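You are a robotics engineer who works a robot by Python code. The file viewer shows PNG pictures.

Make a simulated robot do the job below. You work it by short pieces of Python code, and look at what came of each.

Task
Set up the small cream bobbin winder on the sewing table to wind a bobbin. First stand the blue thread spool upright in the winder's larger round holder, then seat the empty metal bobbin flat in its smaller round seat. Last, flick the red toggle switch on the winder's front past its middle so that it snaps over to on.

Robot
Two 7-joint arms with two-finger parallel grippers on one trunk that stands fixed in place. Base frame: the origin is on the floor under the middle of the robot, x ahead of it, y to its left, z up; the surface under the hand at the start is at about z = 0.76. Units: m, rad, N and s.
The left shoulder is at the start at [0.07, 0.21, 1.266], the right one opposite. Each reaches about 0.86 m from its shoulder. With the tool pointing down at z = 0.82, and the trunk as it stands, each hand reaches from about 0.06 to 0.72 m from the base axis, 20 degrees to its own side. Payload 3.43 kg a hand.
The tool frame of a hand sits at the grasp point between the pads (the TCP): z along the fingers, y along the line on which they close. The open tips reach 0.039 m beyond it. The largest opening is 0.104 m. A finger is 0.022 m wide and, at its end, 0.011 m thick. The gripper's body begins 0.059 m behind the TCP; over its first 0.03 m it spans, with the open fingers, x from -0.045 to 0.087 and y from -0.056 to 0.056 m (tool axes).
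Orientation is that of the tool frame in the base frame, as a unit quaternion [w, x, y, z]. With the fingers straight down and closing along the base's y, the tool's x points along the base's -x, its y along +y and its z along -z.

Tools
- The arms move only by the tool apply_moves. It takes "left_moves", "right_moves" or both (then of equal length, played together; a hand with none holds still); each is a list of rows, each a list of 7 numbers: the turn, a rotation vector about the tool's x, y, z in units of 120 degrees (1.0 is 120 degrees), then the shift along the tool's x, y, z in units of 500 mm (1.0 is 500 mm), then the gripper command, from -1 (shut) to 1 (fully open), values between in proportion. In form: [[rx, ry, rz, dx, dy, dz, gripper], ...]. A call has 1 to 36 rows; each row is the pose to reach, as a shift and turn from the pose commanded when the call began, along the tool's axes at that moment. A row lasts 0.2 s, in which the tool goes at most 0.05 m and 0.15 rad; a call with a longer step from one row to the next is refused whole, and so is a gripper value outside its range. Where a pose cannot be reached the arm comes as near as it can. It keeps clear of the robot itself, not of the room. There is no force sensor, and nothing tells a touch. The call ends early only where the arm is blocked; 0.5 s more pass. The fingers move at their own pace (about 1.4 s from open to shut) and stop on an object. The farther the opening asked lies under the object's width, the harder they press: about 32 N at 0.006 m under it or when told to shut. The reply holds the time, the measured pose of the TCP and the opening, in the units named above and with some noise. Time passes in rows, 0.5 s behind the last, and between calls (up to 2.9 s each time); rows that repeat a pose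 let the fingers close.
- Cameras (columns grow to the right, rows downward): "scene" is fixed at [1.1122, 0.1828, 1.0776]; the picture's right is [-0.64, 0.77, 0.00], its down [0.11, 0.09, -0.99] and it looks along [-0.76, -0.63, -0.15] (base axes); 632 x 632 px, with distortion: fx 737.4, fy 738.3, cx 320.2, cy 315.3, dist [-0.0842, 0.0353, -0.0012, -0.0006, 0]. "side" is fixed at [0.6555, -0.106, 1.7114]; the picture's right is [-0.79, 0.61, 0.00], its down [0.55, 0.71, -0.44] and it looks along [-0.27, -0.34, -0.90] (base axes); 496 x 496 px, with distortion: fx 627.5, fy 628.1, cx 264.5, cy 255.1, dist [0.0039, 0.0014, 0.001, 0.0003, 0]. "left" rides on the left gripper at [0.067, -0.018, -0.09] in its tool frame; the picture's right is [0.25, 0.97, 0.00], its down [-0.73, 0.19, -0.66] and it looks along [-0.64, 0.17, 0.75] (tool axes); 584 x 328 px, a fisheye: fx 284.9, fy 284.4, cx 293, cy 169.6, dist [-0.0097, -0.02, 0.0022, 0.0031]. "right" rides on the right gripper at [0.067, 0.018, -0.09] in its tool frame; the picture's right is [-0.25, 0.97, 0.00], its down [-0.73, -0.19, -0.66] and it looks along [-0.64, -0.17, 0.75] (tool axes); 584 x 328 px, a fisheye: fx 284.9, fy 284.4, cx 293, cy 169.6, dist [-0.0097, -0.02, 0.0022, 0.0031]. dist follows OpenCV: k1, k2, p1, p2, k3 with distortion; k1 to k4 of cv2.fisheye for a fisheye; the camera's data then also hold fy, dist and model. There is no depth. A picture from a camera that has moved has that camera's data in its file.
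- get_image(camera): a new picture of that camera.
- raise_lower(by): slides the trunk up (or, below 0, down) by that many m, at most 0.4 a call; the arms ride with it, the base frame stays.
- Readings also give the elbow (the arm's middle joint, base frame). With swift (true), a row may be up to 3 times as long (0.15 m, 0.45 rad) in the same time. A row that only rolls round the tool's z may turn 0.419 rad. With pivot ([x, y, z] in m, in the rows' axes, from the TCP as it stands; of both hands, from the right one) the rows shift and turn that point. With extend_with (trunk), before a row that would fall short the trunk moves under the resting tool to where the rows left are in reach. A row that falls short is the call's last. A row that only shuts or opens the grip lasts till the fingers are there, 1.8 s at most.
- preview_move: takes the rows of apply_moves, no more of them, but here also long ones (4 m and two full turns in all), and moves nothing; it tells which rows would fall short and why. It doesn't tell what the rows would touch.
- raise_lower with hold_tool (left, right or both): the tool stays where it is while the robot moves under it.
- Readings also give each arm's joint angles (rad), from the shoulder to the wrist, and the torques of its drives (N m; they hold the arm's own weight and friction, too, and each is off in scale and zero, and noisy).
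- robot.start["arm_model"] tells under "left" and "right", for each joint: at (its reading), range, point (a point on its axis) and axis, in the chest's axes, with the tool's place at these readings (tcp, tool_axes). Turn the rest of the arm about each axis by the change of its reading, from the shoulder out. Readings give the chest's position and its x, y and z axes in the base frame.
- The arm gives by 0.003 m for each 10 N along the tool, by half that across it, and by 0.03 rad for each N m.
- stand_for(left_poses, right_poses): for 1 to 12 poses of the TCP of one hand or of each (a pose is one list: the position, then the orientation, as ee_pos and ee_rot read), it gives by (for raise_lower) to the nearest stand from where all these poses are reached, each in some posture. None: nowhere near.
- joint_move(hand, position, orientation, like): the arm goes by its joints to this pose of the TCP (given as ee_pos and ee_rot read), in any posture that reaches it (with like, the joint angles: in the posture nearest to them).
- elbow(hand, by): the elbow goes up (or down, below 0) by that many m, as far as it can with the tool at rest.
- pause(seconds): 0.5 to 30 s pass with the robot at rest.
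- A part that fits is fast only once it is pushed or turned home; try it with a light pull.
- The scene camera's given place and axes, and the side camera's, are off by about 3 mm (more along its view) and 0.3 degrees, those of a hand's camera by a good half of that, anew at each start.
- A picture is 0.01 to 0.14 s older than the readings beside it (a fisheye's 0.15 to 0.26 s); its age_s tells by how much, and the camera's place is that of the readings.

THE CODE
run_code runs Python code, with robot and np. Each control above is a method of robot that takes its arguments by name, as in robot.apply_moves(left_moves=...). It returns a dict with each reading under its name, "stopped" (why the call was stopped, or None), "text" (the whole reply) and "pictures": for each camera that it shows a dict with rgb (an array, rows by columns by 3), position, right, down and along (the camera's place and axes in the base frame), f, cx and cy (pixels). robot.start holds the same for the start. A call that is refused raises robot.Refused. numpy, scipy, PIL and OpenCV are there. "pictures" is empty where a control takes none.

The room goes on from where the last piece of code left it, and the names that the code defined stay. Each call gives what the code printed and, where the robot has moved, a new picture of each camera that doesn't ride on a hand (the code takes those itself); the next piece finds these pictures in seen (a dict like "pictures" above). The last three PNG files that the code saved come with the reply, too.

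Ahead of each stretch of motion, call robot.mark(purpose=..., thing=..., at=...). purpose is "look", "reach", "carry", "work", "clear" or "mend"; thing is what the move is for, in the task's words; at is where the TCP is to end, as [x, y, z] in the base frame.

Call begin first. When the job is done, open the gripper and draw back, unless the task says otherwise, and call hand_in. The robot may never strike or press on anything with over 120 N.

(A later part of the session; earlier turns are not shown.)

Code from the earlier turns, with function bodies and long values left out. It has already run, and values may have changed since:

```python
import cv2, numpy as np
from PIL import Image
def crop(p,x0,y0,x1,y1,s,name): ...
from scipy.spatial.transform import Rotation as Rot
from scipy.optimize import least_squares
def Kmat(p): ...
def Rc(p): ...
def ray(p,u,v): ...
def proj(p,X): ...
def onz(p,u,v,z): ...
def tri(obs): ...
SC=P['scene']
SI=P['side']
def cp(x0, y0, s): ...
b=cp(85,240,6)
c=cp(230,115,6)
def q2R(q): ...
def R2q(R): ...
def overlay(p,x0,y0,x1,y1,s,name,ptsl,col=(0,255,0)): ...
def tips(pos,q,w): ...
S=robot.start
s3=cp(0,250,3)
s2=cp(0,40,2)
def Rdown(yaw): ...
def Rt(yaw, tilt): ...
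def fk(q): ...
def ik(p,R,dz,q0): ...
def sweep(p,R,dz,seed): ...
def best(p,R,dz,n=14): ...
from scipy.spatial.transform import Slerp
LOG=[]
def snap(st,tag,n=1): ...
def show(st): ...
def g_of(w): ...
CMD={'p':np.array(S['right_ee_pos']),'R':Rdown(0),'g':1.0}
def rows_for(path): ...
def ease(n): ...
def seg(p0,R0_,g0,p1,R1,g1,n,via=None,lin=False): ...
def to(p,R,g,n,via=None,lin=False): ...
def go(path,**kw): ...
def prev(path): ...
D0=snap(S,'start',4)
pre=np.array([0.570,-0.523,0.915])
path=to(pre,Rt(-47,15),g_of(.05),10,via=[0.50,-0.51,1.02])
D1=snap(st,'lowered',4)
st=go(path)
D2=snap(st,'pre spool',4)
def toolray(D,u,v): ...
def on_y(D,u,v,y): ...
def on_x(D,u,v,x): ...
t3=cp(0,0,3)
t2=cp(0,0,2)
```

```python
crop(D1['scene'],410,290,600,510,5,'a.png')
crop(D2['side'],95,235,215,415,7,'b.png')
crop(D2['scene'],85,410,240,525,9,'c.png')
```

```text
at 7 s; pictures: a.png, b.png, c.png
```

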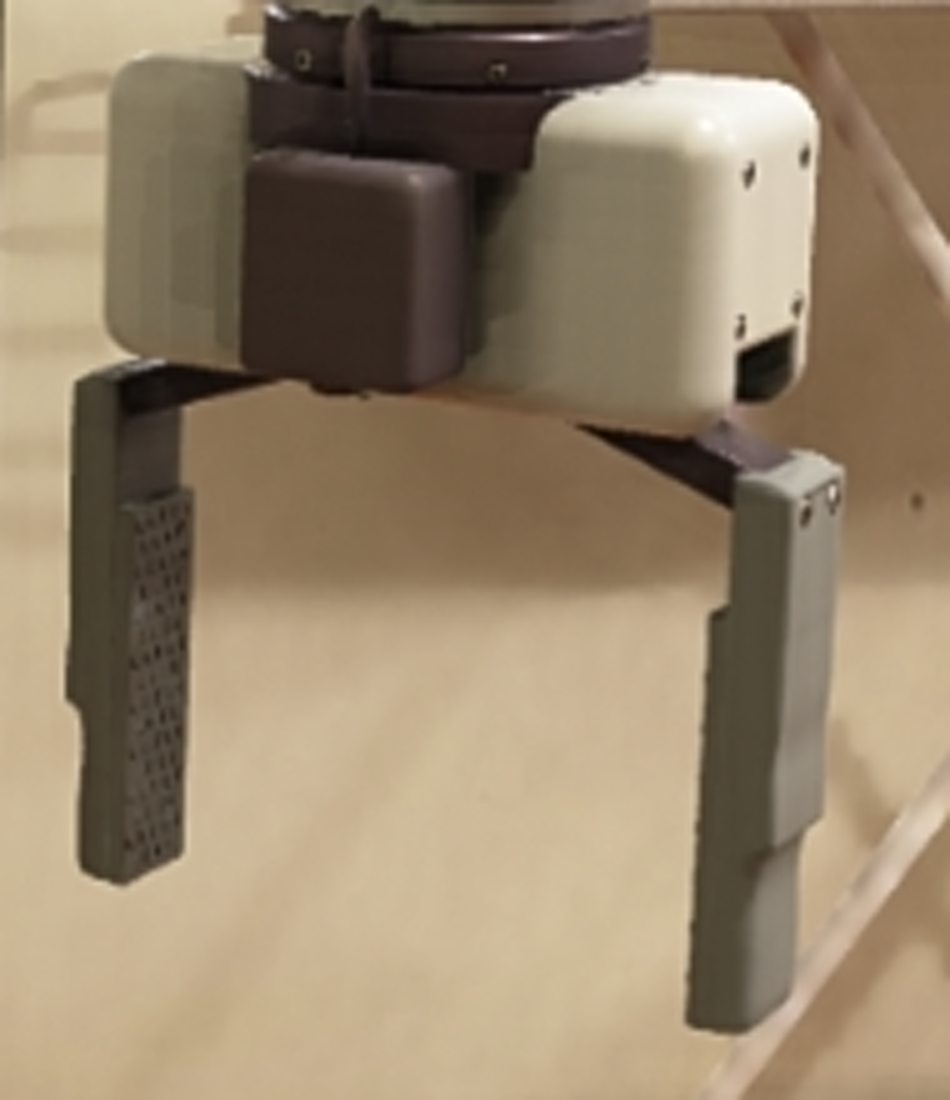

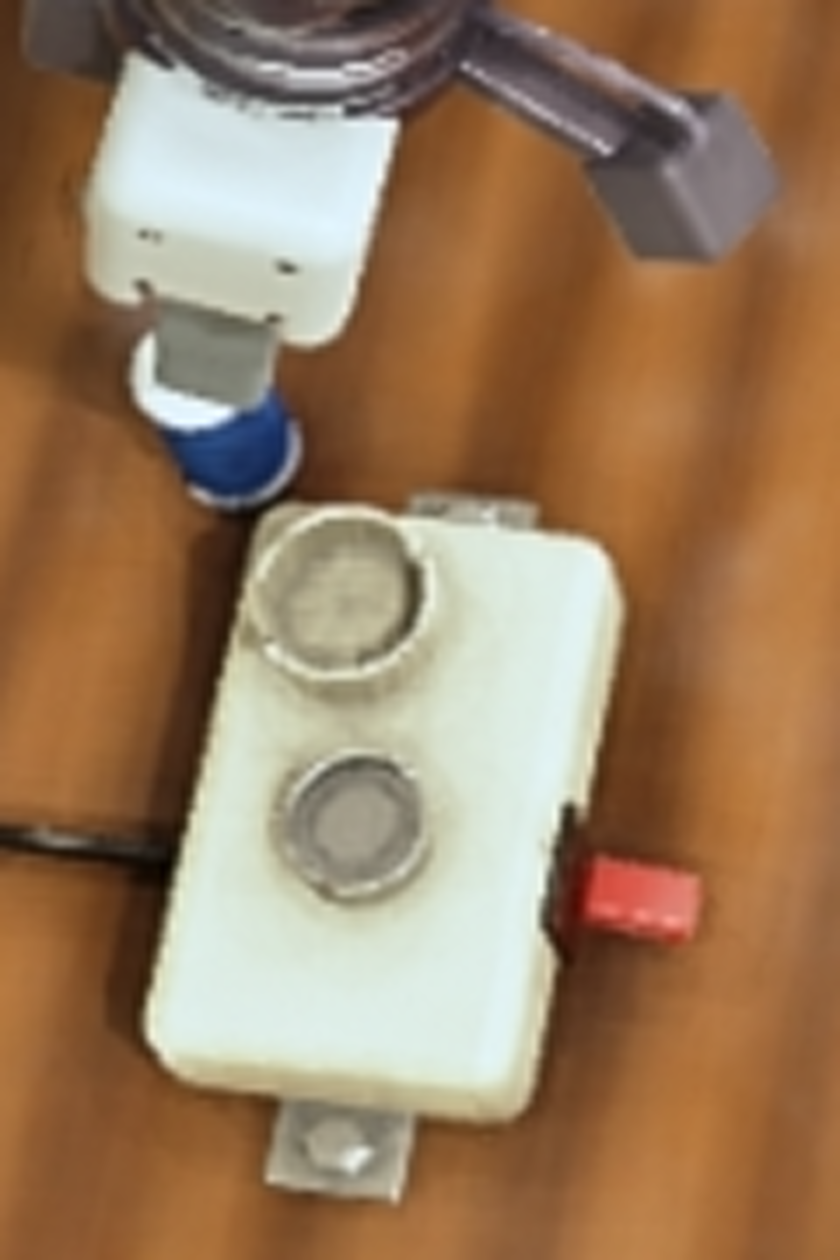

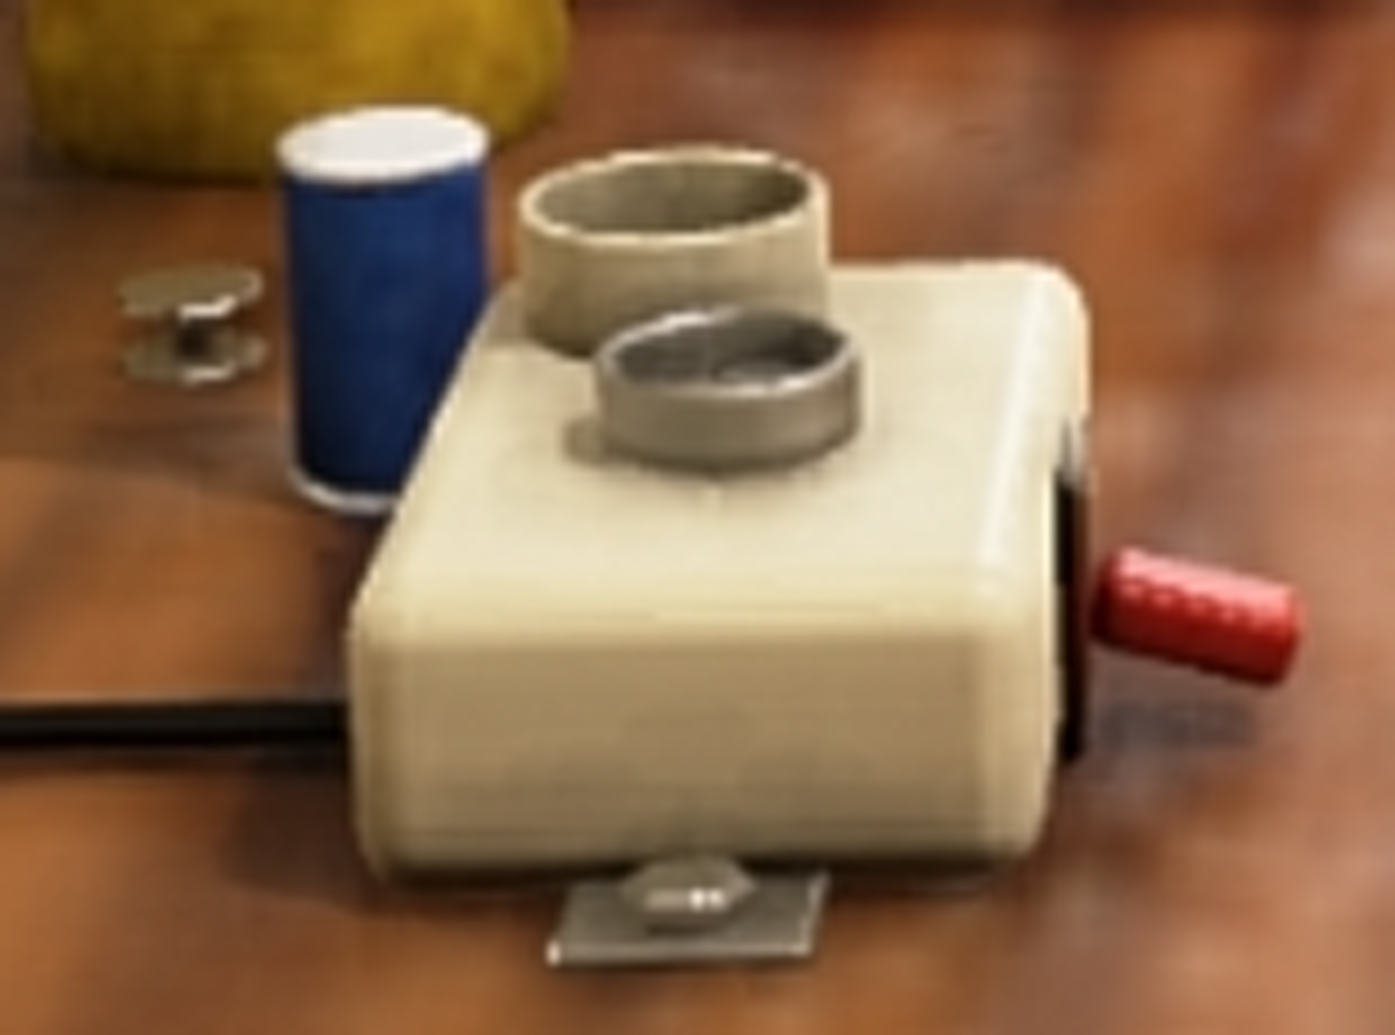

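```python
class BA:
    def __init__(s): s.P={};s.pr={};s.obs=[]
    def par(s,n,v,sig=None):
        if n not in s.P: s.P[n]=np.atleast_1d(np.array(v,float))
        s.pr[n]=None if sig is None else (np.atleast_1d(np.array(v,float)),np.array(sig,float))
    def solve(s,verbose=True):
        names=list(s.P);idx=np.cumsum([0]+[len(s.P[n]) for n in names])
        def un(x): return {n:x[idx[i]:idx[i+1]] for i,n in enumerate(names)}
        def f(x):
            P=un(x);P['_c']={};r=[np.atleast_1d(fn(P))/sg for _,fn,sg in s.obs]
            r+=[(P[n]-p[0])/p[1] for n,p in s.pr.items() if p is not None]
            return np.concatenate(r)
        o=least_squares(f,np.concatenate([s.P[n] for n in names]),x_scale=1e-3,loss='soft_l1',f_scale=2.,max_nfev=25)
        s.P=un(o.x);sd=un(np.sqrt(np.diag(np.linalg.pinv(o.jac.T@o.jac))));s.sd=sd
        P=dict(s.P);P['_c']={}
        for t,fn,sg in s.obs:
            r=np.atleast_1d(fn(P))
            if np.abs(r).max()>2*sg: print('res',t,r.round(2))
        if verbose:
            for n in names:
                if not n.startswith('pose'): print(n,s.P[n],'sd mm',(sd[n]*1000).round(1))
B=BA()
for cname in('scene','side'): B.par(cname,np.zeros(6),[.003,.003,.005,.005,.005,.005])
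B.par('right',np.zeros(6),[.0017,.0017,.003,.003,.003,.003])
Mp=np.mean([D['R'].T@(D['right']['position']-D['p']) for D in LOG],0)
MR=Rot.from_matrix([D['R'].T@Rc(D['right']) for D in LOG]).mean().as_matrix()
print(Mp,MR.T)
def hand(P,D):
    k=('h',D['tag'])
    if k not in P['_c']:
        e=P.get('pose'+D['tag'],np.zeros(6))
        if 'right' in D:
            R=Rc(D['right'])@MR.T;p=D['right']['position']-R@Mp
        else: R=D['R'];p=D['p']
        P['_c'][k]=(p+e[:3],Rot.from_rotvec(e[3:]).as_matrix()@R)
    return P['_c'][k]
def cam(P,D,cn):
    k=(cn,D['tag'] if cn=='right' else '')
    if k not in P['_c']:
        if cn=='right':
            p,R=hand(P,D);pos=p+R@Mp;Rm=R@MR;pic=D[cn]
        else: pic={'scene':SC,'side':SI}[cn];pos=pic['position'];Rm=Rc(pic)
        e=P[cn];pos=pos+Rm@e[:3];Rm=Rm@Rot.from_rotvec(e[3:]).as_matrix()
        q=dict(pic);q.update(position=pos,right=Rm[:,0],down=Rm[:,1],along=Rm[:,2],Rm=Rm);P['_c'][k]=q
    return P['_c'][k]
def fproj(q,X):
    c=(np.atleast_2d(X)-q['position'])@q['Rm'];k=q['dist']
    if q['model']=='fisheye':
        r=np.hypot(c[:,0],c[:,1]);th=np.arctan2(r,c[:,2]);s=th*(1+k[0]*th**2+k[1]*th**4+k[2]*th**6+k[3]*th**8)/r
        return np.c_[q['f']*c[:,0]*s+q['cx'],q['fy']*c[:,1]*s+q['cy']]
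    x=c[:,0]/c[:,2];y=c[:,1]/c[:,2];r2=x*x+y*y;s=1+k[0]*r2+k[1]*r2*r2
    return np.c_[q['f']*(x*s+2*k[2]*x*y+k[3]*(r2+2*x*x))+q['cx'],q['fy']*(y*s+k[2]*(r2+2*y*y)+2*k[3]*x*y)+q['cy']]
def addpose(D): B.par('pose'+D['tag'],np.zeros(6),[.0003]*3+[.001]*3)
LH0={'tag':'L0','p':np.array(S['left_ee_pos']),'R':q2R(S['left_ee_rot']),'w':.104};LH1={'tag':'L1','p':np.array(D1['lp']),'R':q2R(D1['lq']),'w':.104}
for D in (D0,D2,LH0,LH1): addpose(D)
def o_tool(D,cn,fX,uv,sg=.4,t=''):
    def fn(P):
        p,R=hand(P,D);return fproj(cam(P,D,cn),p+R@np.array(fX(P,D)))[0]-uv
    B.obs.append((f"{D['tag']} {cn} tool {t}",fn,sg))
def o_pt(D,cn,n,uv,sg=.5):
    B.obs.append((f"{D['tag']} {cn} {n}",lambda P:fproj(cam(P,D,cn),P[n][:3])[0]-uv,sg))
ang=np.linspace(0,2*np.pi,72,endpoint=False);CIR=np.c_[np.cos(ang),np.sin(ang),0*ang]
def o_box(D,cn,n,f,u0,u1,v0,v1,sg=.35):
    tgt=np.array([f(u0,0)[0],f(u1,0)[0],f(0,v0)[1],f(0,v1)[1]]);ok=~np.isnan(tgt)
    def fn(P):
        uv=fproj(cam(P,D,cn),P[n][:3]+P[n][3]*CIR);bl=P['bloom'][0]*1000
        return (np.array([uv[:,0].min()-bl,uv[:,0].max()+bl,uv[:,1].min()-bl,uv[:,1].max()+bl])-tgt)[ok]
    B.obs.append((f"{D['tag']} {cn} {n}",fn,sg))
B.par('bloom',[.0002],[.0002])
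B.par('screw',[.014,.056,-.10,-.073],[.01,.0007,.02,.02])
B.par('fing',[.010,.039,.44],[.001,.0005,.1])
def scr(i): return lambda P,D:[(-1,1,-1,1)[i]*P['screw'][0],P['screw'][1],P['screw'][2+i//2]]
def o_screws(D,cn,f,uvs,sg=.35):
    for i,uv in enumerate(uvs):
        if uv: o_tool(D,cn,scr(i),f(*uv),sg,f'screw{i}')
o_screws(D0,'scene',cp(235,130,7),[(590,156),(671,163),(590,290),(671,295)])
o_screws(LH0,'scene',cp(410,0,5),[(820,20),(876,54),(813,190),(870,220)],.5)
o_screws(LH1,'scene',cp(410,290,5),[(749,174),(805,156),(741,326),(797,305)],.5)
o_screws(D0,'side',cp(215,50,7),[(534,553),(651,478),(529,648),(642,571)])
o_screws(D2,'scene',cp(125,240,8),[(253,154),(422,198),(211,324),(380,369)])
o_screws(D2,'side',cp(95,235,7),[(149,235),(287,267),(143,288),(274,319)],.5)
def pad(sx,sy,back=0): return lambda P,D:[sx*P['fing'][0],sy*D['w']/2,P['fing'][1]-P['fing'][2]*(.104-D['w'])/2-back*P['padlen'][0]]
B.par('padlen',[.069],[.003])
f=cp(130,50,4)
for sx,sy,bk,uv in [(1,-1,0,(242,267)),(-1,-1,0,(301,382)),(1,1,0,(1040,75)),(-1,1,0,(1050,212)),(1,-1,1,(47,664)),(-1,-1,1,(161,789)),(1,1,1,(1290,425)),(-1,1,1,(1261,609))]:
    o_tool(D0,'right',pad(sx,sy,bk),f(*uv),.8,f'pad{sx}{sy}{bk}')
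f=cp(195,10,7)
for sx,sy,uv in [(1,-1,(260,713)),(-1,-1,(362,955)),(1,1,(1010,535))]: o_tool(D2,'right',pad(sx,sy),f(*uv),.8,f'pad{sx}{sy}')
for sx,sy,uv in [(1,-1,(585,688)),(-1,-1,(675,793)),(1,1,(1120,598)),(-1,1,(1128,725))]: o_tool(D2,'right',pad(sx,sy,1),t3(*uv),1.2,f'padb{sx}{sy}')
o_tool(LH0,'scene',pad(1,-1),cp(410,0,5)(223,986),.6,'p');o_tool(LH0,'scene',pad(-1,1),cp(410,0,5)(767,983),.6,'p')
o_tool(LH1,'scene',pad(1,-1),cp(410,290,5)(184,856),.6,'p');o_tool(LH1,'scene',pad(-1,1),cp(410,290,5)(686,1025),.6,'p')
o_tool(D0,'scene',pad(1,-1),cp(235,130,7)(245,887),.6,'p');o_tool(D2,'scene',pad(1,-1),cp(125,240,8)(290,972),.8,'p')
B.par('spool',[.594,-.547,.811,.015]);B.par('bob',[.581,-.614,.772,.0105]);B.par('holder',[.597,-.48,.818,.02]);B.par('seat',[.623,-.438,.812,.0165])
nan=np.nan;f9=cp(85,410,9);f7=cp(195,10,7);s7=cp(95,235,7)
o_box(D0,'scene','spool',f9,277,489,105,178);o_box(D0,'side','spool',b,173,285,235,338);o_box(D0,'right','spool',c,320,431,389,470);o_box(D2,'right','spool',f7,540,807,291,512)
o_box(D0,'scene','bob',f9,115,264,265,316);o_box(D0,'side','bob',b,129,208,105,180);o_box(D0,'right','bob',c,97,175,313,377);o_box(D2,'right','bob',f7,264,418,516,637)
o_box(D0,'scene','holder',f9,519,830,148,247);o_box(D0,'side','holder',b,274,432,402,553);o_box(D0,'right','holder',c,553,704,348,465);o_box(D2,'right','holder',f7,nan,nan,nan,130)
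o_box(D0,'scene','seat',f9,594,862,305,396);o_box(D0,'side','seat',b,297,430,609,742);o_box(D0,'right','seat',c,746,848,386,469,.5)
B.par('pk1',[.36,-.65,.78]);B.par('pk2',[.48,-.76,.78]);B.par('gr',[.8,-.3,.78]);B.par('ws',[.665,-.395,.768]);B.par('cone',[.5,-.7,.887])
f=cp(130,50,4)
o_pt(D0,'right','pk1',t2(335,103));o_pt(D2,'right','pk1',t3(76,221));o_pt(D0,'side','pk1',s2(435,257));o_pt(D0,'scene','pk1',cp(60,280,5)(807,564))
o_pt(D0,'right','pk2',f(40,387));o_pt(D2,'right','pk2',t3(265,534))
o_pt(D0,'right','gr',f(1199,685));o_pt(D2,'right','gr',t3(1658,253));o_pt(D0,'scene','gr',s3(293,1020),1)
o_pt(D0,'scene','ws',f9(687,880));o_pt(D0,'side','ws',s7(338,1141))
o_pt(D0,'scene','cone',cp(60,280,5)(277,298));o_pt(D0,'side','cone',s2(224,242));o_pt(D2,'right','cone',t3(371,659),.8)
B.solve()
```

```text
[ 0.0672  0.0186 -0.0906] [[-0.2526  0.9676 -0.0001]
 [-0.7293 -0.1905 -0.6572]
 [-0.6358 -0.166   0.7538]]
res pre spool scene tool p [-1.61 -1.39]
res start right seat [-1.24  1.6   0.41  1.36]
res start right gr [-17.82  -0.37]
res pre spool right gr [  1.07 -74.03]
res start scene gr [-26.35  -0.99]
scene [ 0.0008 -0.0009 -0.0046 -0.0055  0.0024 -0.0042] sd mm [0.9 1.  0.8 1.1 1.2 1. ]
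side [ 0.0021 -0.0014  0.009   0.004  -0.0035  0.0016] sd mm [1.3 1.5 1.5 1.8 1.6 1.6]
right [ 0.0002 -0.0006  0.0036  0.0025  0.0033  0.0017] sd mm [0.2 0.5 0.5 1.7 1.6 1.5]
bloom [0.0004] sd mm [0.1]
screw [ 0.012   0.0559 -0.1016 -0.0772] sd mm [0.1 0.3 0.5 0.5]
fing [0.01   0.0389 0.3853] sd mm [ 0.1  0.5 10.9]
padlen [0.0684] sd mm [0.4]
spool [ 0.5924 -0.548   0.808   0.0139] sd mm [0.4 0.5 0.7 0.2]
bob [ 0.5799 -0.6149  0.769   0.0103] sd mm [0.4 0.6 0.7 0.2]
holder [ 0.5954 -0.4816  0.8149  0.0193] sd mm [0.5 0.5 0.7 0.2]
seat [ 0.6212 -0.4388  0.8103  0.0157] sd mm [0.5 0.6 0.7 0.3]
pk1 [ 0.3391 -0.6515  0.7822] sd mm [0.7 0.8 1. ]
pk2 [ 0.4407 -0.7331  0.8329] sd mm [0.7 1.3 1.2]
gr [ 0.8111 -0.3311  0.7606] sd mm [1.9 2.1 1.1]
ws [ 0.6617 -0.3983  0.7658] sd mm [0.8 0.9 0.9]
cone [ 0.4952 -0.7064  0.882 ] sd mm [0.8 1.3 1. ]
at 7 s; pictures: none, as the robot has not moved
```

```python
B.obs=[o for o in B.obs if not (o[0].endswith(' gr') or o[0].endswith(' pk2'))]
for n in ('gr','pk2'): B.P.pop(n);B.pr.pop(n)
B.par('pk3',[.44,-.80,.782])
o_pt(D0,'right','pk3',t2(207,260));o_pt(D2,'right','pk3',t3(265,534));o_pt(D0,'side','pk3',s2(253,167))
# spool bottom flange (near edge only) and bobbin bottom flange
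B.solve()
def C(D,cn):
    P=dict(B.P);P['_c']={};return cam(P,D,cn)
def H(D):
    P=dict(B.P);P['_c']={};return hand(P,D)
sp=B.P['spool'];bb=B.P['bob']
for z in (.756,.758,.760,.762):
    uv=fproj(C(D0,'scene'),np.array([sp[0],sp[1],z])+sp[3]*CIR);ub=fproj(C(D0,'scene'),np.array([bb[0],bb[1],z])+bb[3]*CIR)
    u2=fproj(C(D2,'right'),np.array([sp[0],sp[1],z])+sp[3]*CIR);u3=fproj(C(D2,'right'),np.array([bb[0],bb[1],z])+bb[3]*CIR)
    print(z,uv[:,1].max(),f9(0,514)[1],'|',ub[:,1].max(),f9(0,385)[1],'|',u2[:,1].min(),f7(0,98)[1],'|',u3[:,1].min(),f7(0,469)[1])
U=np.array([.7071,.7071,0]);V=np.array([.7071,-.7071,0])
for n in ('spool','bob','holder','seat','ws','cone'): print(n,B.P[n][:3]@U,B.P[n][:3]@V)
for uv in [(780,0),(815,100),(850,132),(900,139),(970,122),(1240,72),(1330,52)]:
    X=onz(C(D2,'right'),*f7(*uv),.795);print(X,X@U,X@V)
```

```text
res pre spool scene tool p [-1.74 -0.96]
res start right seat [-1.16  1.67  0.27  1.21]
scene [ 0.0011 -0.0007 -0.0043 -0.0052  0.0018 -0.0044] sd mm [0.9 1.  0.8 1.1 1.2 1. ]
side [ 0.0021 -0.0026  0.0094  0.0026 -0.0037  0.0017] sd mm [1.2 1.5 1.5 1.7 1.5 1.5]
right [ 0.0003 -0.0011  0.0039  0.0007  0.0028  0.003 ] sd mm [0.2 0.5 0.5 1.6 1.6 1.4]
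bloom [0.0004] sd mm [0.1]
screw [ 0.012   0.0557 -0.1016 -0.0771] sd mm [0.1 0.3 0.5 0.5]
fing [0.01   0.0389 0.3645] sd mm [0.1 0.5 9.9]
padlen [0.0682] sd mm [0.4]
spool [ 0.5925 -0.548   0.8081  0.0138] sd mm [0.4 0.4 0.7 0.2]
bob [ 0.5801 -0.6149  0.7691  0.0103] sd mm [0.4 0.6 0.7 0.2]
holder [ 0.5955 -0.4816  0.815   0.0193] sd mm [0.5 0.5 0.7 0.2]
seat [ 0.6213 -0.4387  0.8104  0.0157] sd mm [0.5 0.6 0.7 0.3]
pk1 [ 0.3395 -0.6511  0.7821] sd mm [0.7 0.8 1. ]
ws [ 0.6617 -0.3982  0.7659] sd mm [0.8 0.9 0.9]
cone [ 0.4953 -0.7063  0.8819] sd mm [0.7 1.2 1.1]
pk3 [ 0.4124 -0.8323  0.7815] sd mm [0.8 1.7 1.6]
0.756 469.56451085233255 466.6666666666667 | 453.930791012732 452.3333333333333 | 21.457763414573463 23.57142857142857 | 75.40671363671645 76.57142857142857
0.758 468.0115343962233 466.6666666666667 | 452.4613909137788 452.3333333333333 | 22.423889021470586 23.57142857142857 | 76.6123069127156 76.57142857142857
0.76 466.45717894471676 466.6666666666667 | 450.9907922024955 452.3333333333333 | 23.40434241804229 23.57142857142857 | 77.83201305113374 76.57142857142857
0.762 464.90144558971656 466.6666666666667 | 449.5189959359077 452.3333333333333 | 24.39941550955416 23.57142857142857 | 79.0660310781124 76.57142857142857
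spool 0.03141739959982545 0.8064527373498076
bob -0.024633766484362232 0.844951879901128
holder 0.08052456116440687 0.7616512055468349
seat 0.12913998178057345 0.7495225938562935
ws 0.18632741000559447 0.7495125539520182
cone -0.14919161748780918 0.8496788972484498
[ 0.5822 -0.5059  0.795 ] 0.05394204954366325 0.7694313464115121
[ 0.5913 -0.5143  0.795 ] 0.054431048792487224 0.7817558005317938
[ 0.5965 -0.5159  0.795 ] 0.0569803215575352 0.7865252363542697
[ 0.6015 -0.5141  0.795 ] 0.06180231918932476 0.7887977774993059
[ 0.6067 -0.5087  0.795 ] 0.06932859113129955 0.7887050462975925
[ 0.6278 -0.4884  0.795 ] 0.0986097275256759 0.7892765866233532
[ 0.6346 -0.4808  0.795 ] 0.10875236838922973 0.7887119514312285
at 7 s; pictures: none, as the robot has not moved
```

```python
Rs=Rt(-47,15)
gp=np.array([.5925,-.548,.800])-0.0115*Rs[:,2]
robot.mark(purpose='reach',thing='blue thread spool',at=gp.round(4).tolist())
tgt=gp+np.array([.0008,-.0009,0])
path=to(tgt,Rs,g_of(.045),7,via=(CMD['p']+tgt)/2+.004*V)
path+= [(tgt,Rs,g_of(.023))]
prev(path)
st=go(path)
D3=snap(st,'grip spool',4)
Image.fromarray(D3['right']['rgb']).resize((1752,984),Image.BICUBIC).save('a.png')
crop(D3['scene'],80,320,240,530,6,'b.png')
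```

```text
every row is in reach
{'stopped': None, 'clock': 10.1, 'right_ee_pos': [0.5909, -0.5444, 0.8128], 'right_ee_rot': [0.12, 0.396, 0.909, -0.053], 'right_gripper_width': 0.0268, 'right_joint angles': [-1.037, 2.389, 0.466, 1.127, -0.939, 0.394, 2.78], 'right_joint torques': [18.62, 8.15, 5.12, -5.02, 0.27, -0.04, 0.04], 'right_elbow': [0.3132, -0.4429, 1.14], 'chest position': [0.0046, -0.0015, 1.0258]}
cmd [ 0.5913 -0.5467  0.8111] err mm [-0.3701  2.3232  1.6919] rot err [-0.0018  0.0001 -0.0016]
at 10 s; pictures: scene, side, a.png, b.png
```

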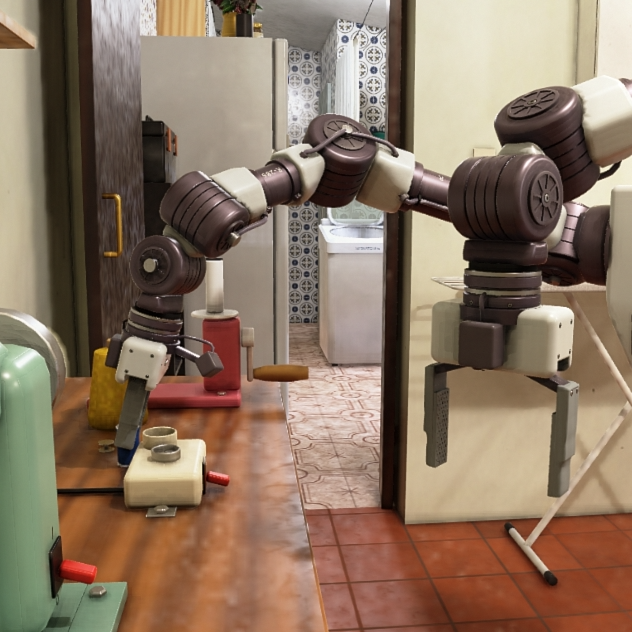

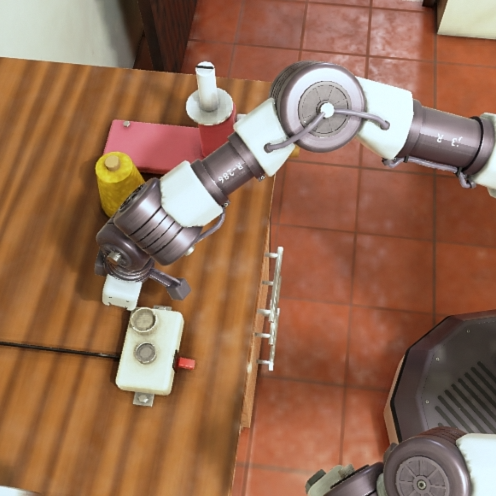

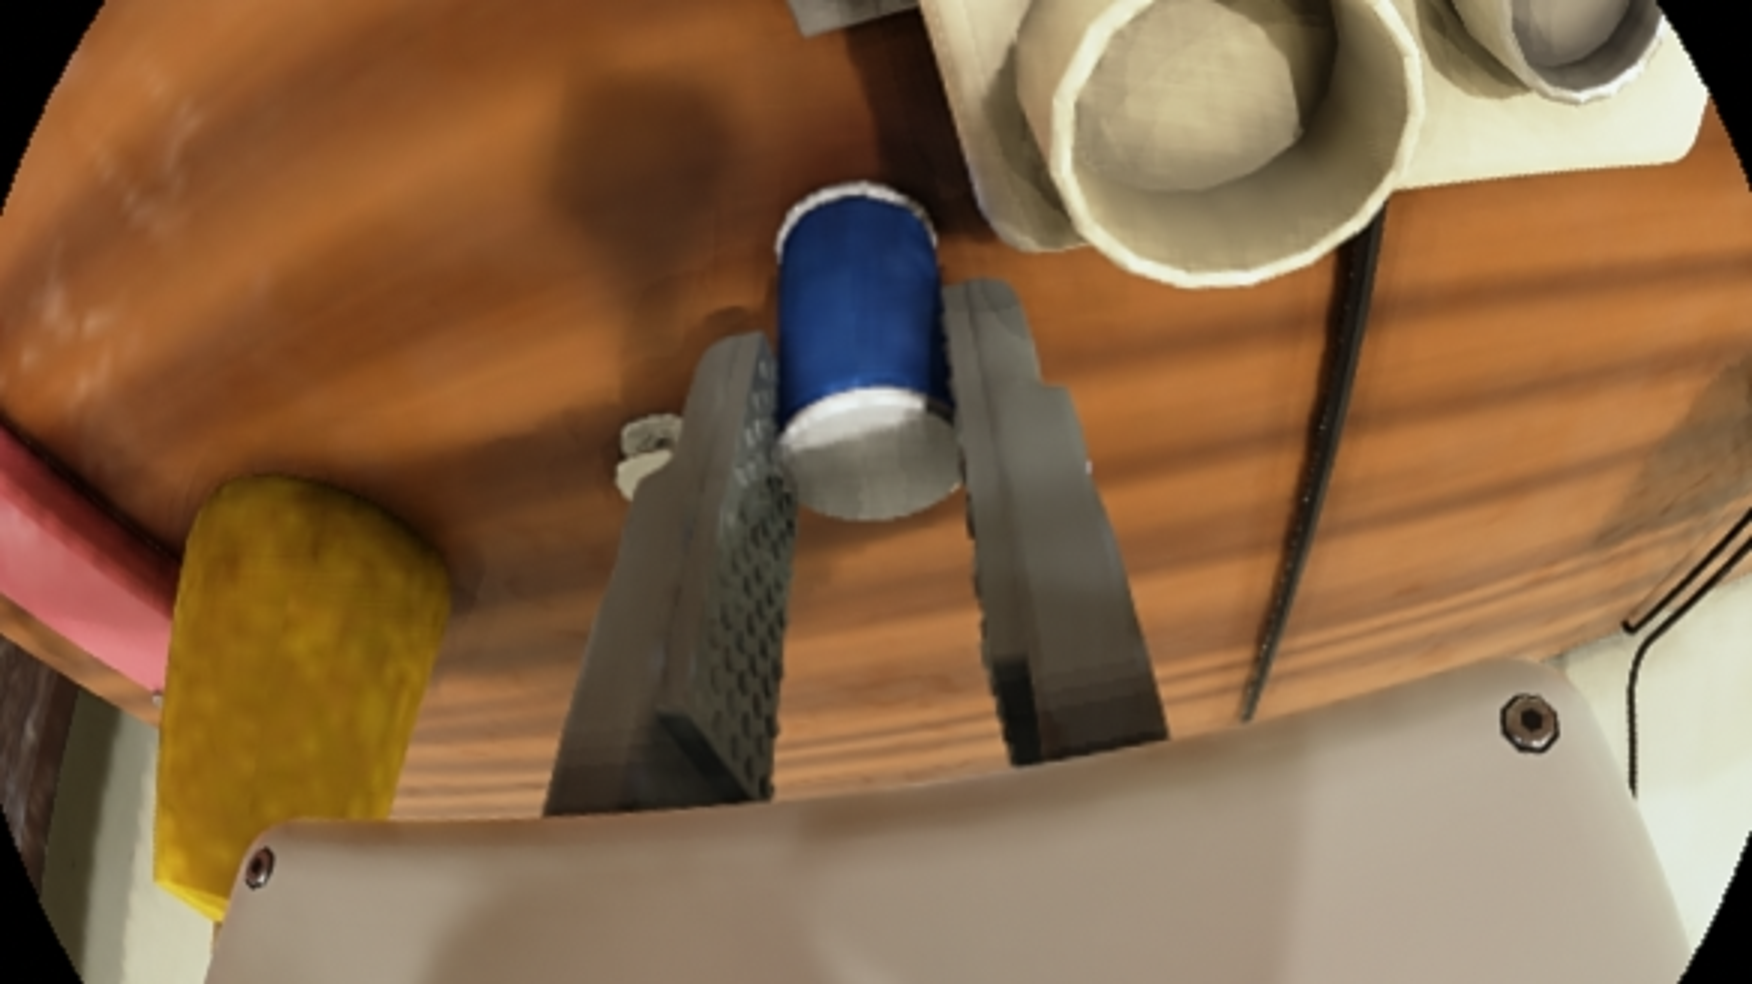

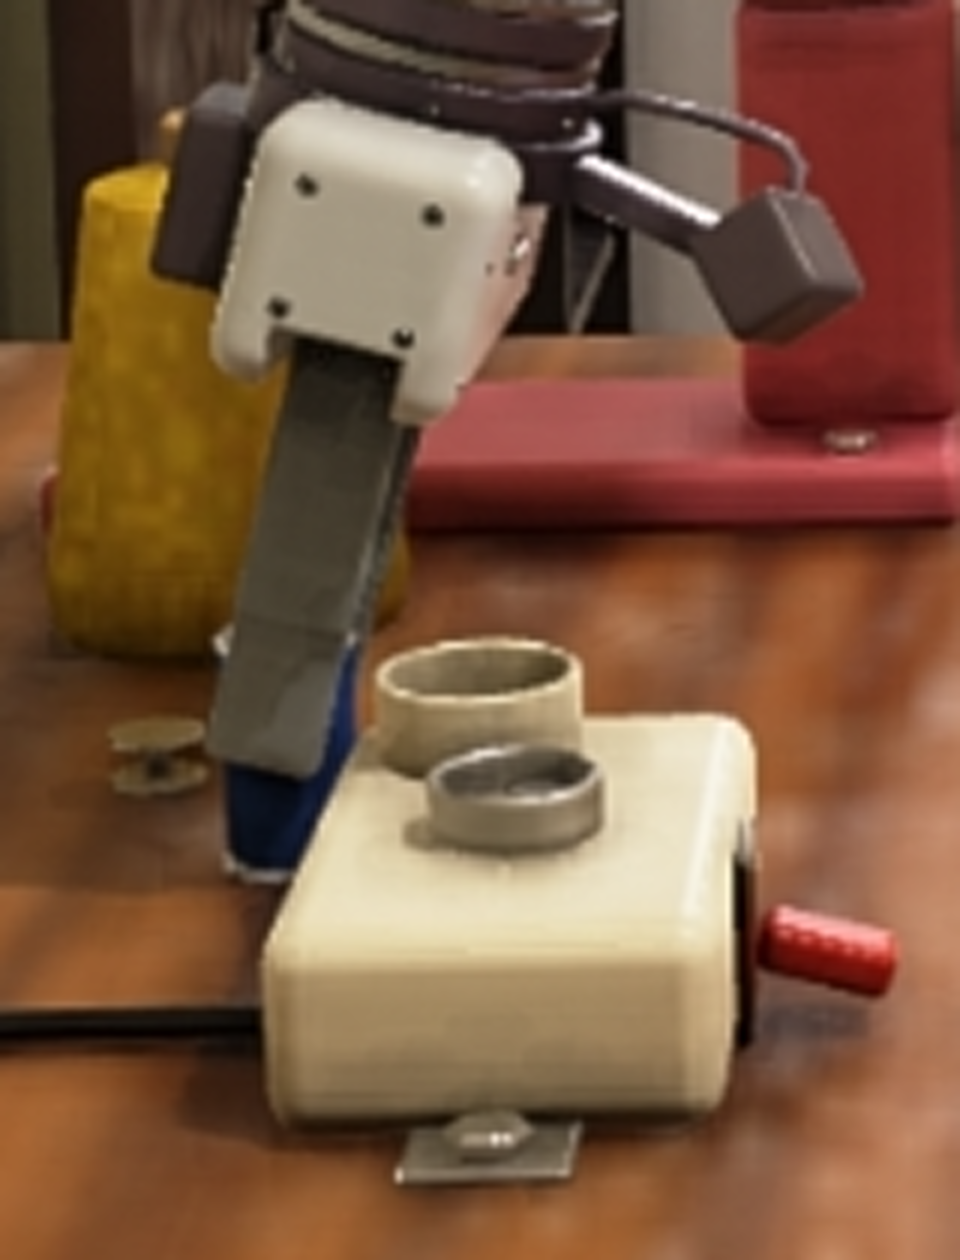

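```python
addpose(D3)
o_screws(D3,'scene',cp(80,320,6),[(306,184),(433,215),(279,306),(404,338)])
o_tool(D3,'right',pad(1,-1),t3(763,330),.8,'p');o_tool(D3,'right',pad(1,1),t3(942,286),.8,'p');o_tool(D3,'right',pad(1,-1,1),t3(678,711),1.2,'p');o_tool(D3,'right',pad(1,1,1),t3(992,660),1.2,'p')
ang2=np.linspace(0,2*np.pi,121);CIR2=np.c_[np.cos(ang2),np.sin(ang2),0*ang2]
def sdist(uv,pts):
    a_=uv[:-1];d=uv[1:]-uv[:-1];cen=a_.mean(0);o=[]
    for p in pts:
        t=np.clip(((p-a_)*d).sum(1)/(d*d).sum(1),0,1);q=a_+d*t[:,None];e=np.linalg.norm(q-p,axis=1);i=e.argmin()
        n=np.array([d[i,1],-d[i,0]]);n/=np.linalg.norm(n);n*=np.sign(n@(q[i]-cen));o.append((p-q[i])@n)
    return np.array(o)
def edgepts(pic,uv,idx,rng_=3,sign=-1,ch=None):
    im=pic['rgb'].astype(np.float32);g=im[...,2] if ch is None else im@np.array(ch,np.float32);cen=uv.mean(0);o=[]
    for i in idx:
        t=uv[(i+1)%120]-uv[(i-1)%120];n=np.array([t[1],-t[0]]);n/=np.linalg.norm(n);n*=np.sign(n@(uv[i]-cen))
        s=np.arange(-rng_,rng_+.01,.1);pp=uv[i]+s[:,None]*n
        if pp.min()<1 or pp[:,0].max()>g.shape[1]-2 or pp[:,1].max()>g.shape[0]-2: continue
        from scipy.ndimage import map_coordinates,gaussian_filter1d
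        v=map_coordinates(g,[pp[:,1],pp[:,0]],order=3);d=sign*gaussian_filter1d(v,4,order=1);k=d.argmax()
        if 2<k<len(s)-3: o.append(pp[k])
    return np.array(o)
def o_edge(D,cn,n,pts,sg=.6):
    B.obs.append((f"{D['tag']} {cn} edge {n}",lambda P:sdist(fproj(cam(P,D,cn),P[n][:3]+P[n][3]*CIR2),pts)-P['bloom'][0]*1000,sg))
def draw(pic,box,s,name,curves=(),dots=()):
    x0,y0,x1,y1=box
    im=cv2.resize(pic['rgb'][y0:y1,x0:x1],None,fx=s,fy=s,interpolation=cv2.INTER_CUBIC).copy()
    T=lambda uv:np.round(((np.array(uv)-[x0,y0]+.5)*s-.5)).astype(np.int32)
    for uv in curves: cv2.polylines(im,[T(uv)],False,(0,255,0),1)
    for uv in dots:
        for p in T(uv): cv2.circle(im,tuple(int(x) for x in p),2,(255,0,255),-1)
    Image.fromarray(im).save(name)
circ=lambda D,cn,v:fproj(C(D,cn),np.array(v[:3])+v[3]*CIR2)
uvh=circ(D3,'right',B.P['holder']);eh=edgepts(D3['right'],uvh,range(0,120,4),4)
uvs=circ(D3,'right',B.P['seat']);es=edgepts(D3['right'],uvs,range(0,120,6),3)
sp=B.P['spool']
draw(D3['right'],(240,0,584,185),5,'a.png',[uvh,uvs,circ(D3,'right',sp),circ(D3,'right',[sp[0],sp[1],.759,sp[3]])],[eh,es])
print(H(D3))
```

```text
(array([ 0.5903, -0.545 ,  0.8121]), array([[-0.6587,  0.7312,  0.1777],
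       [ 0.7061,  0.6822, -0.1896],
       [-0.2599,  0.0006, -0.9656]]))
at 10 s; pictures: a.png
```

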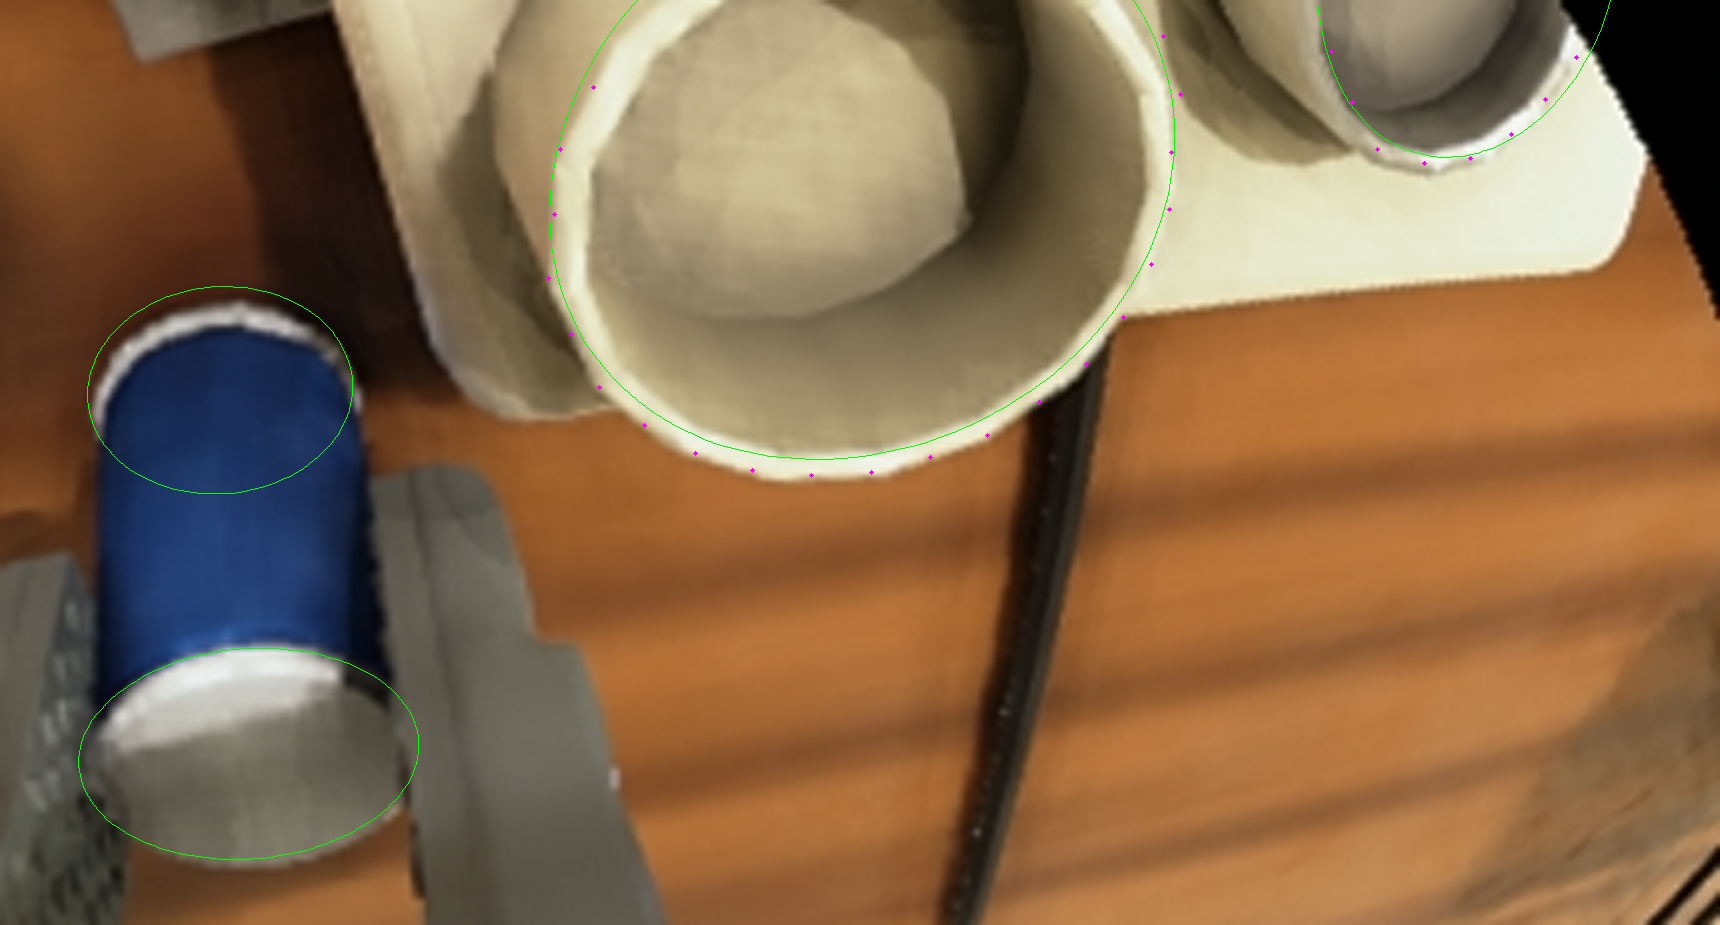

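```python
keep=eh[~((eh[:,0]>465)&(eh[:,1]<22))]
o_edge(D3,'right','holder',keep,1.0)
k5=cp(240,0,5)
o_edge(D3,'right','seat',np.array([k5(*p) for p in [(1322,50),(1345,115),(1380,158),(1435,172),(1490,155),(1545,105)]]),1.5)
B.solve()
print(H(D3)[0], [robot.get_image(camera='right')['pictures']['right']['position'] for i in range(3)])
sp=B.P['spool']
draw(D3['right'],(240,0,584,185),5,'a.png',[circ(D3,'right',B.P['holder']),circ(D3,'right',B.P['holder']-[0,0,0,.002]),circ(D3,'right',B.P['holder']-[0,0,.016,.002]),circ(D3,'right',B.P['seat']),circ(D3,'right',sp),circ(D3,'right',[sp[0],sp[1],.759,sp[3]])])
ho=B.P['holder'];se=B.P['seat']
draw(D2['scene'],(85,410,240,525),9,'b.png',[circ(D2,'scene',v) for v in (ho,ho-[0,0,.016,0],se,se-[0,0,.010,0],sp,sp-[0,0,.049,0],B.P['bob'],B.P['bob']-[0,0,.0105,0])])
```

```text
res pre spool scene tool p [-1.7  -0.82]
res start right seat [-1.28  1.53  0.12  1.04]
res grip spool right tool p [ 3.87 -0.45]
scene [ 0.001  -0.001  -0.0046 -0.0055  0.0018 -0.0039] sd mm [0.9 1.  0.8 1.1 1.1 0.9]
side [ 0.0024 -0.0027  0.0095  0.0027 -0.0044  0.0023] sd mm [1.2 1.5 1.4 1.7 1.5 1.5]
right [ 0.0004 -0.0013  0.004  -0.0008  0.0023  0.0031] sd mm [0.2 0.4 0.5 1.3 1.3 1.4]
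bloom [0.0004] sd mm [0.1]
screw [ 0.012   0.0557 -0.1018 -0.0773] sd mm [0.1 0.3 0.5 0.5]
fing [0.0101 0.0388 0.3605] sd mm [0.1 0.5 7.4]
padlen [0.068] sd mm [0.3]
spool [ 0.5926 -0.5484  0.8083  0.0138] sd mm [0.3 0.4 0.6 0.2]
bob [ 0.5802 -0.6153  0.7693  0.0103] sd mm [0.4 0.5 0.7 0.2]
holder [ 0.5958 -0.4821  0.8153  0.0192] sd mm [0.3 0.3 0.6 0.2]
seat [ 0.6213 -0.4392  0.8104  0.0156] sd mm [0.4 0.4 0.6 0.2]
pk1 [ 0.3397 -0.6514  0.7822] sd mm [0.6 0.8 1. ]
ws [ 0.6619 -0.3986  0.766 ] sd mm [0.7 0.8 0.9]
cone [ 0.4954 -0.7067  0.8821] sd mm [0.7 1.2 1. ]
pk3 [ 0.4125 -0.8325  0.7819] sd mm [0.8 1.7 1.5]
[ 0.5902 -0.5447  0.8121] [array([ 0.5435, -0.4677,  0.8821]), array([ 0.5435, -0.4677,  0.8821]), array([ 0.5435, -0.4677,  0.8821])]
at 10 s; pictures: a.png, b.png
```

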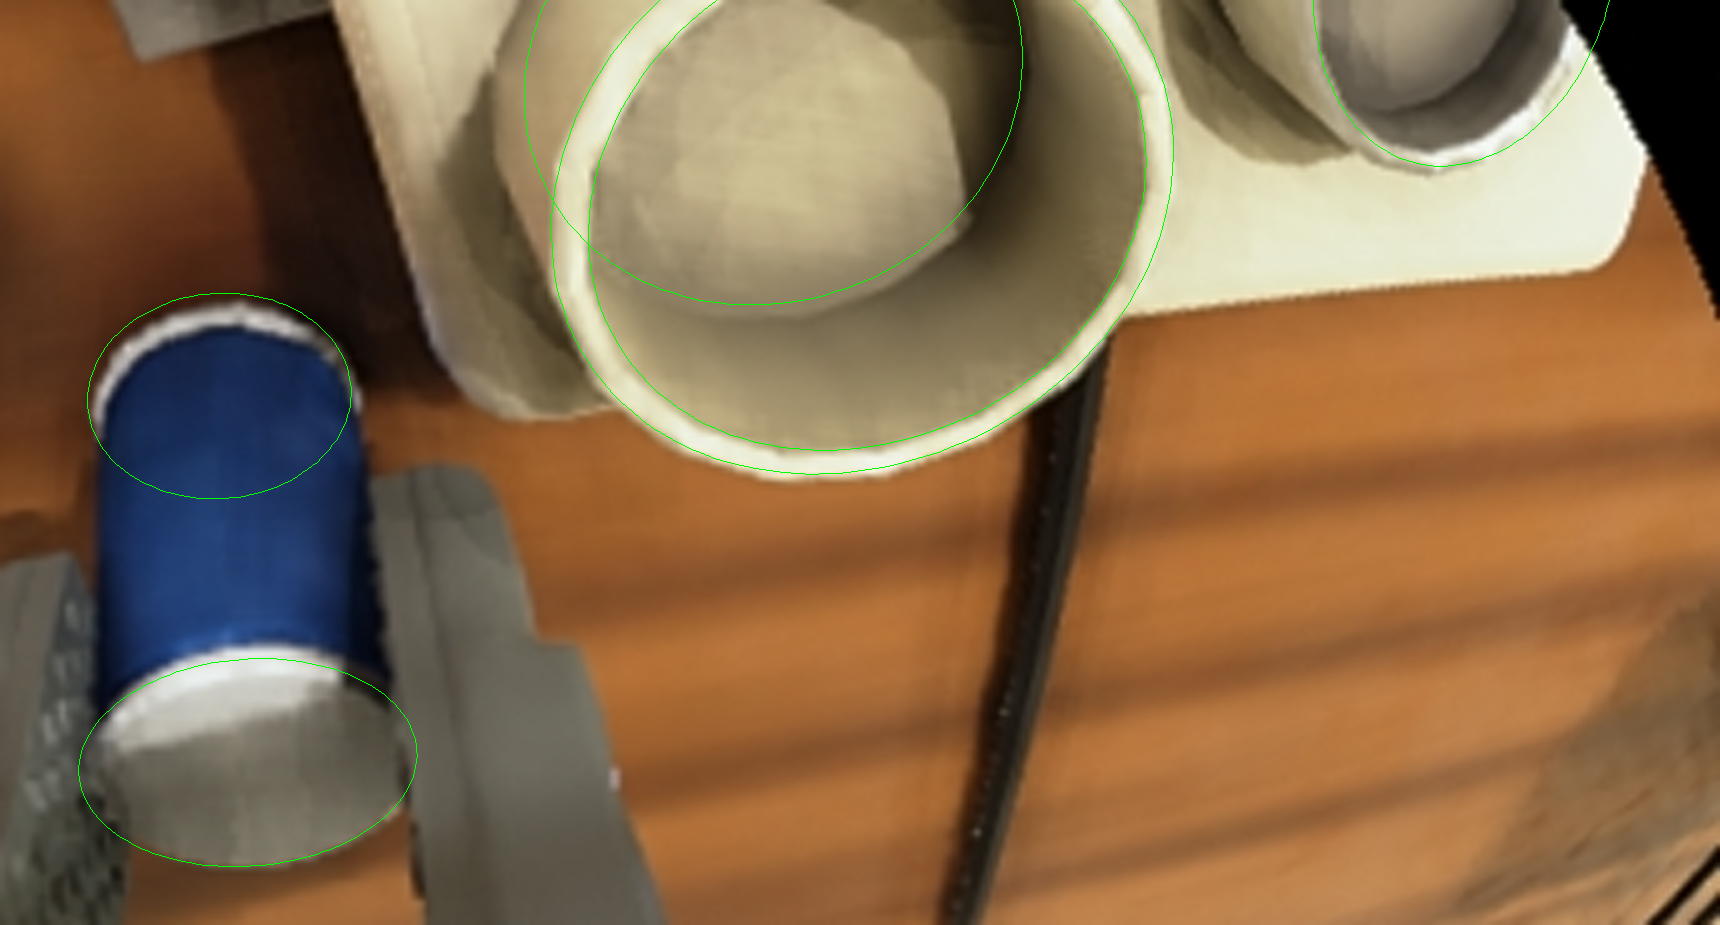

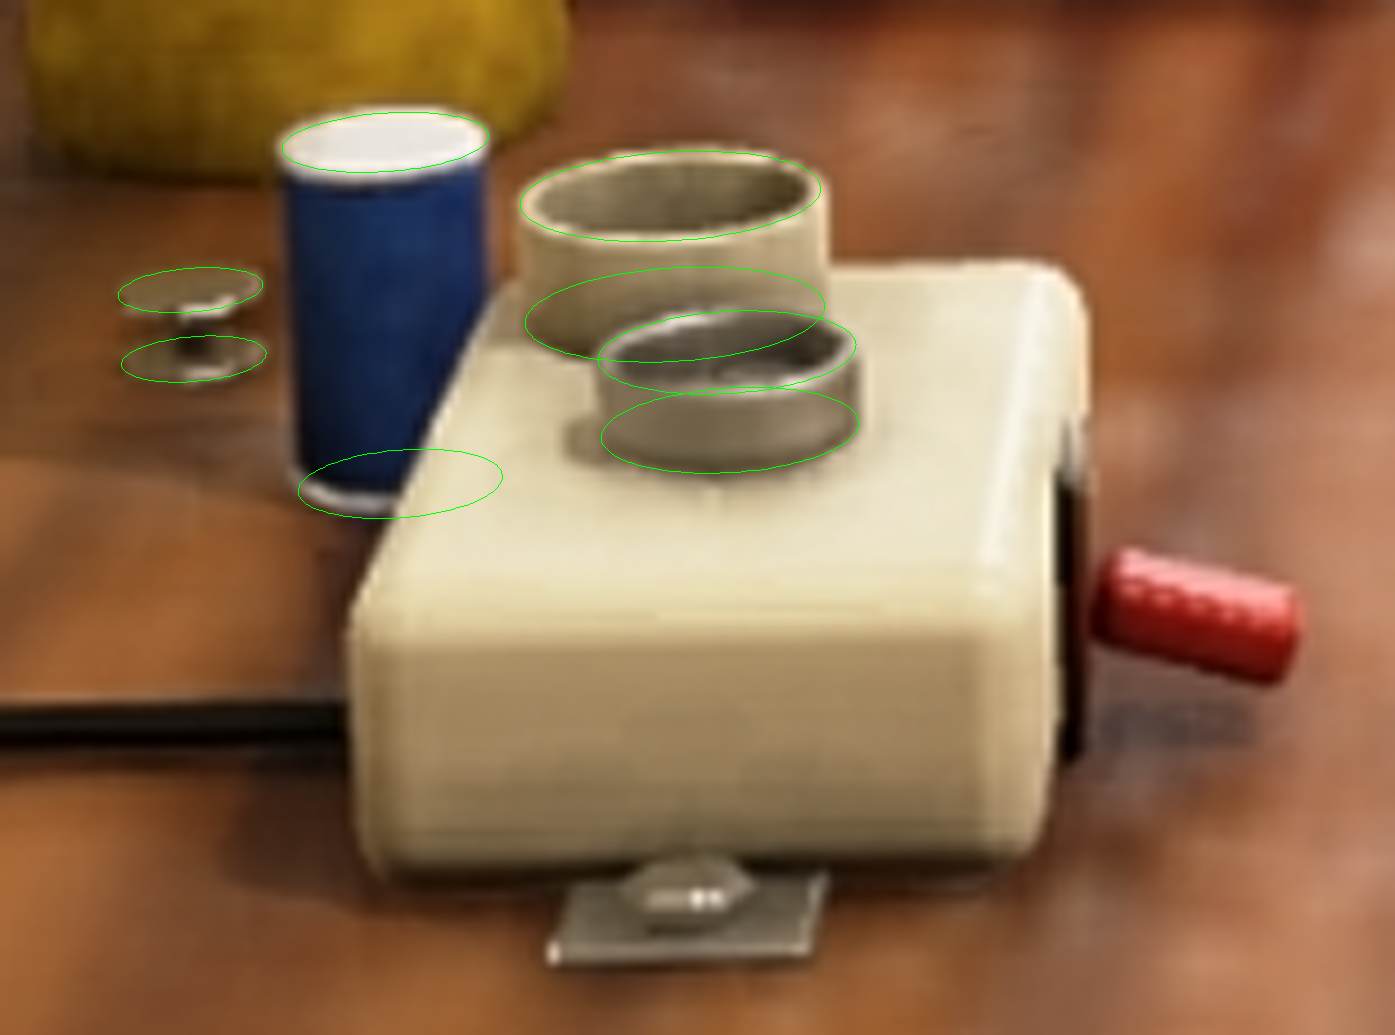

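```python
off=np.array([.0031,-.0030,-.0518])
ho=B.P['holder']
final=np.array([ho[0],ho[1],.8005])-off
robot.mark(purpose='carry',thing='blue thread spool',at=final.round(4).tolist())
hov=final+[0,0,.022]+np.array([.001,-.0007,-.0005])
from scipy.interpolate import CubicSpline
def bez(ps,n,R0_,R1,g0,g1):
    from math import comb
    ps=np.array(ps,float);k=len(ps)-1;sl=Slerp([0,1],Rot.from_matrix([R0_,R1]))
    return [(sum(comb(k,i)*s**i*(1-s)**(k-i)*ps[i] for i in range(k+1)),sl(s).as_matrix(),g0+(g1-g0)*s) for s in np.minimum(ease(n),1)]
p0=CMD['p']
path=bez([p0,p0+[0,0,.07],p0+[0,0,.10],hov+[0,0,.025],hov],12,Rs,Rs,CMD['g'],CMD['g'])
for p,_,_ in path:
    bs=p+off;print(bs,round(np.hypot(*(bs-ho[:3])[:2]),4))
prev(path)
st=go(path)
D4=snap(st,'hover holder',4)
Image.fromarray(D4['right']['rgb']).resize((1752,984),Image.BICUBIC).save('a.png')
crop(D4['scene'],100,290,250,500,6,'b.png')
```

```text
[ 0.5944 -0.5497  0.7728] 0.0676
[ 0.5944 -0.5493  0.7887] 0.0673
[ 0.5944 -0.5479  0.8054] 0.0659
[ 0.5946 -0.5445  0.8206] 0.0625
[ 0.5948 -0.5382  0.8325] 0.0561
[ 0.5951 -0.5288  0.8401] 0.0467
[ 0.5956 -0.5172  0.8431] 0.0351
[ 0.596  -0.5051  0.842 ] 0.023
[ 0.5964 -0.4947  0.838 ] 0.0126
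[ 0.5966 -0.4874  0.8325] 0.0054
[ 0.5968 -0.4837  0.8268] 0.0019
[ 0.5968 -0.4828  0.822 ] 0.0012
every row is in reach
{'stopped': None, 'clock': 12.9, 'right_ee_pos': [0.5943, -0.4769, 0.8752], 'right_ee_rot': [0.12, 0.396, 0.909, -0.053], 'right_gripper_width': 0.0268, 'right_joint angles': [-0.913, 2.449, 0.572, 1.262, -1.115, 0.372, 2.869], 'right_joint torques': [19.8, 7.45, 5.84, -4.73, 0.25, -0.17, 0.03], 'right_elbow': [0.3086, -0.424, 1.1808], 'chest position': [0.0047, -0.0014, 1.0256]}
cmd [ 0.5937 -0.4798  0.8738] err mm [0.5809 2.874  1.4   ] rot err [-0.0018  0.0001 -0.0016]
at 13 s; pictures: scene, side, a.png, b.png
```

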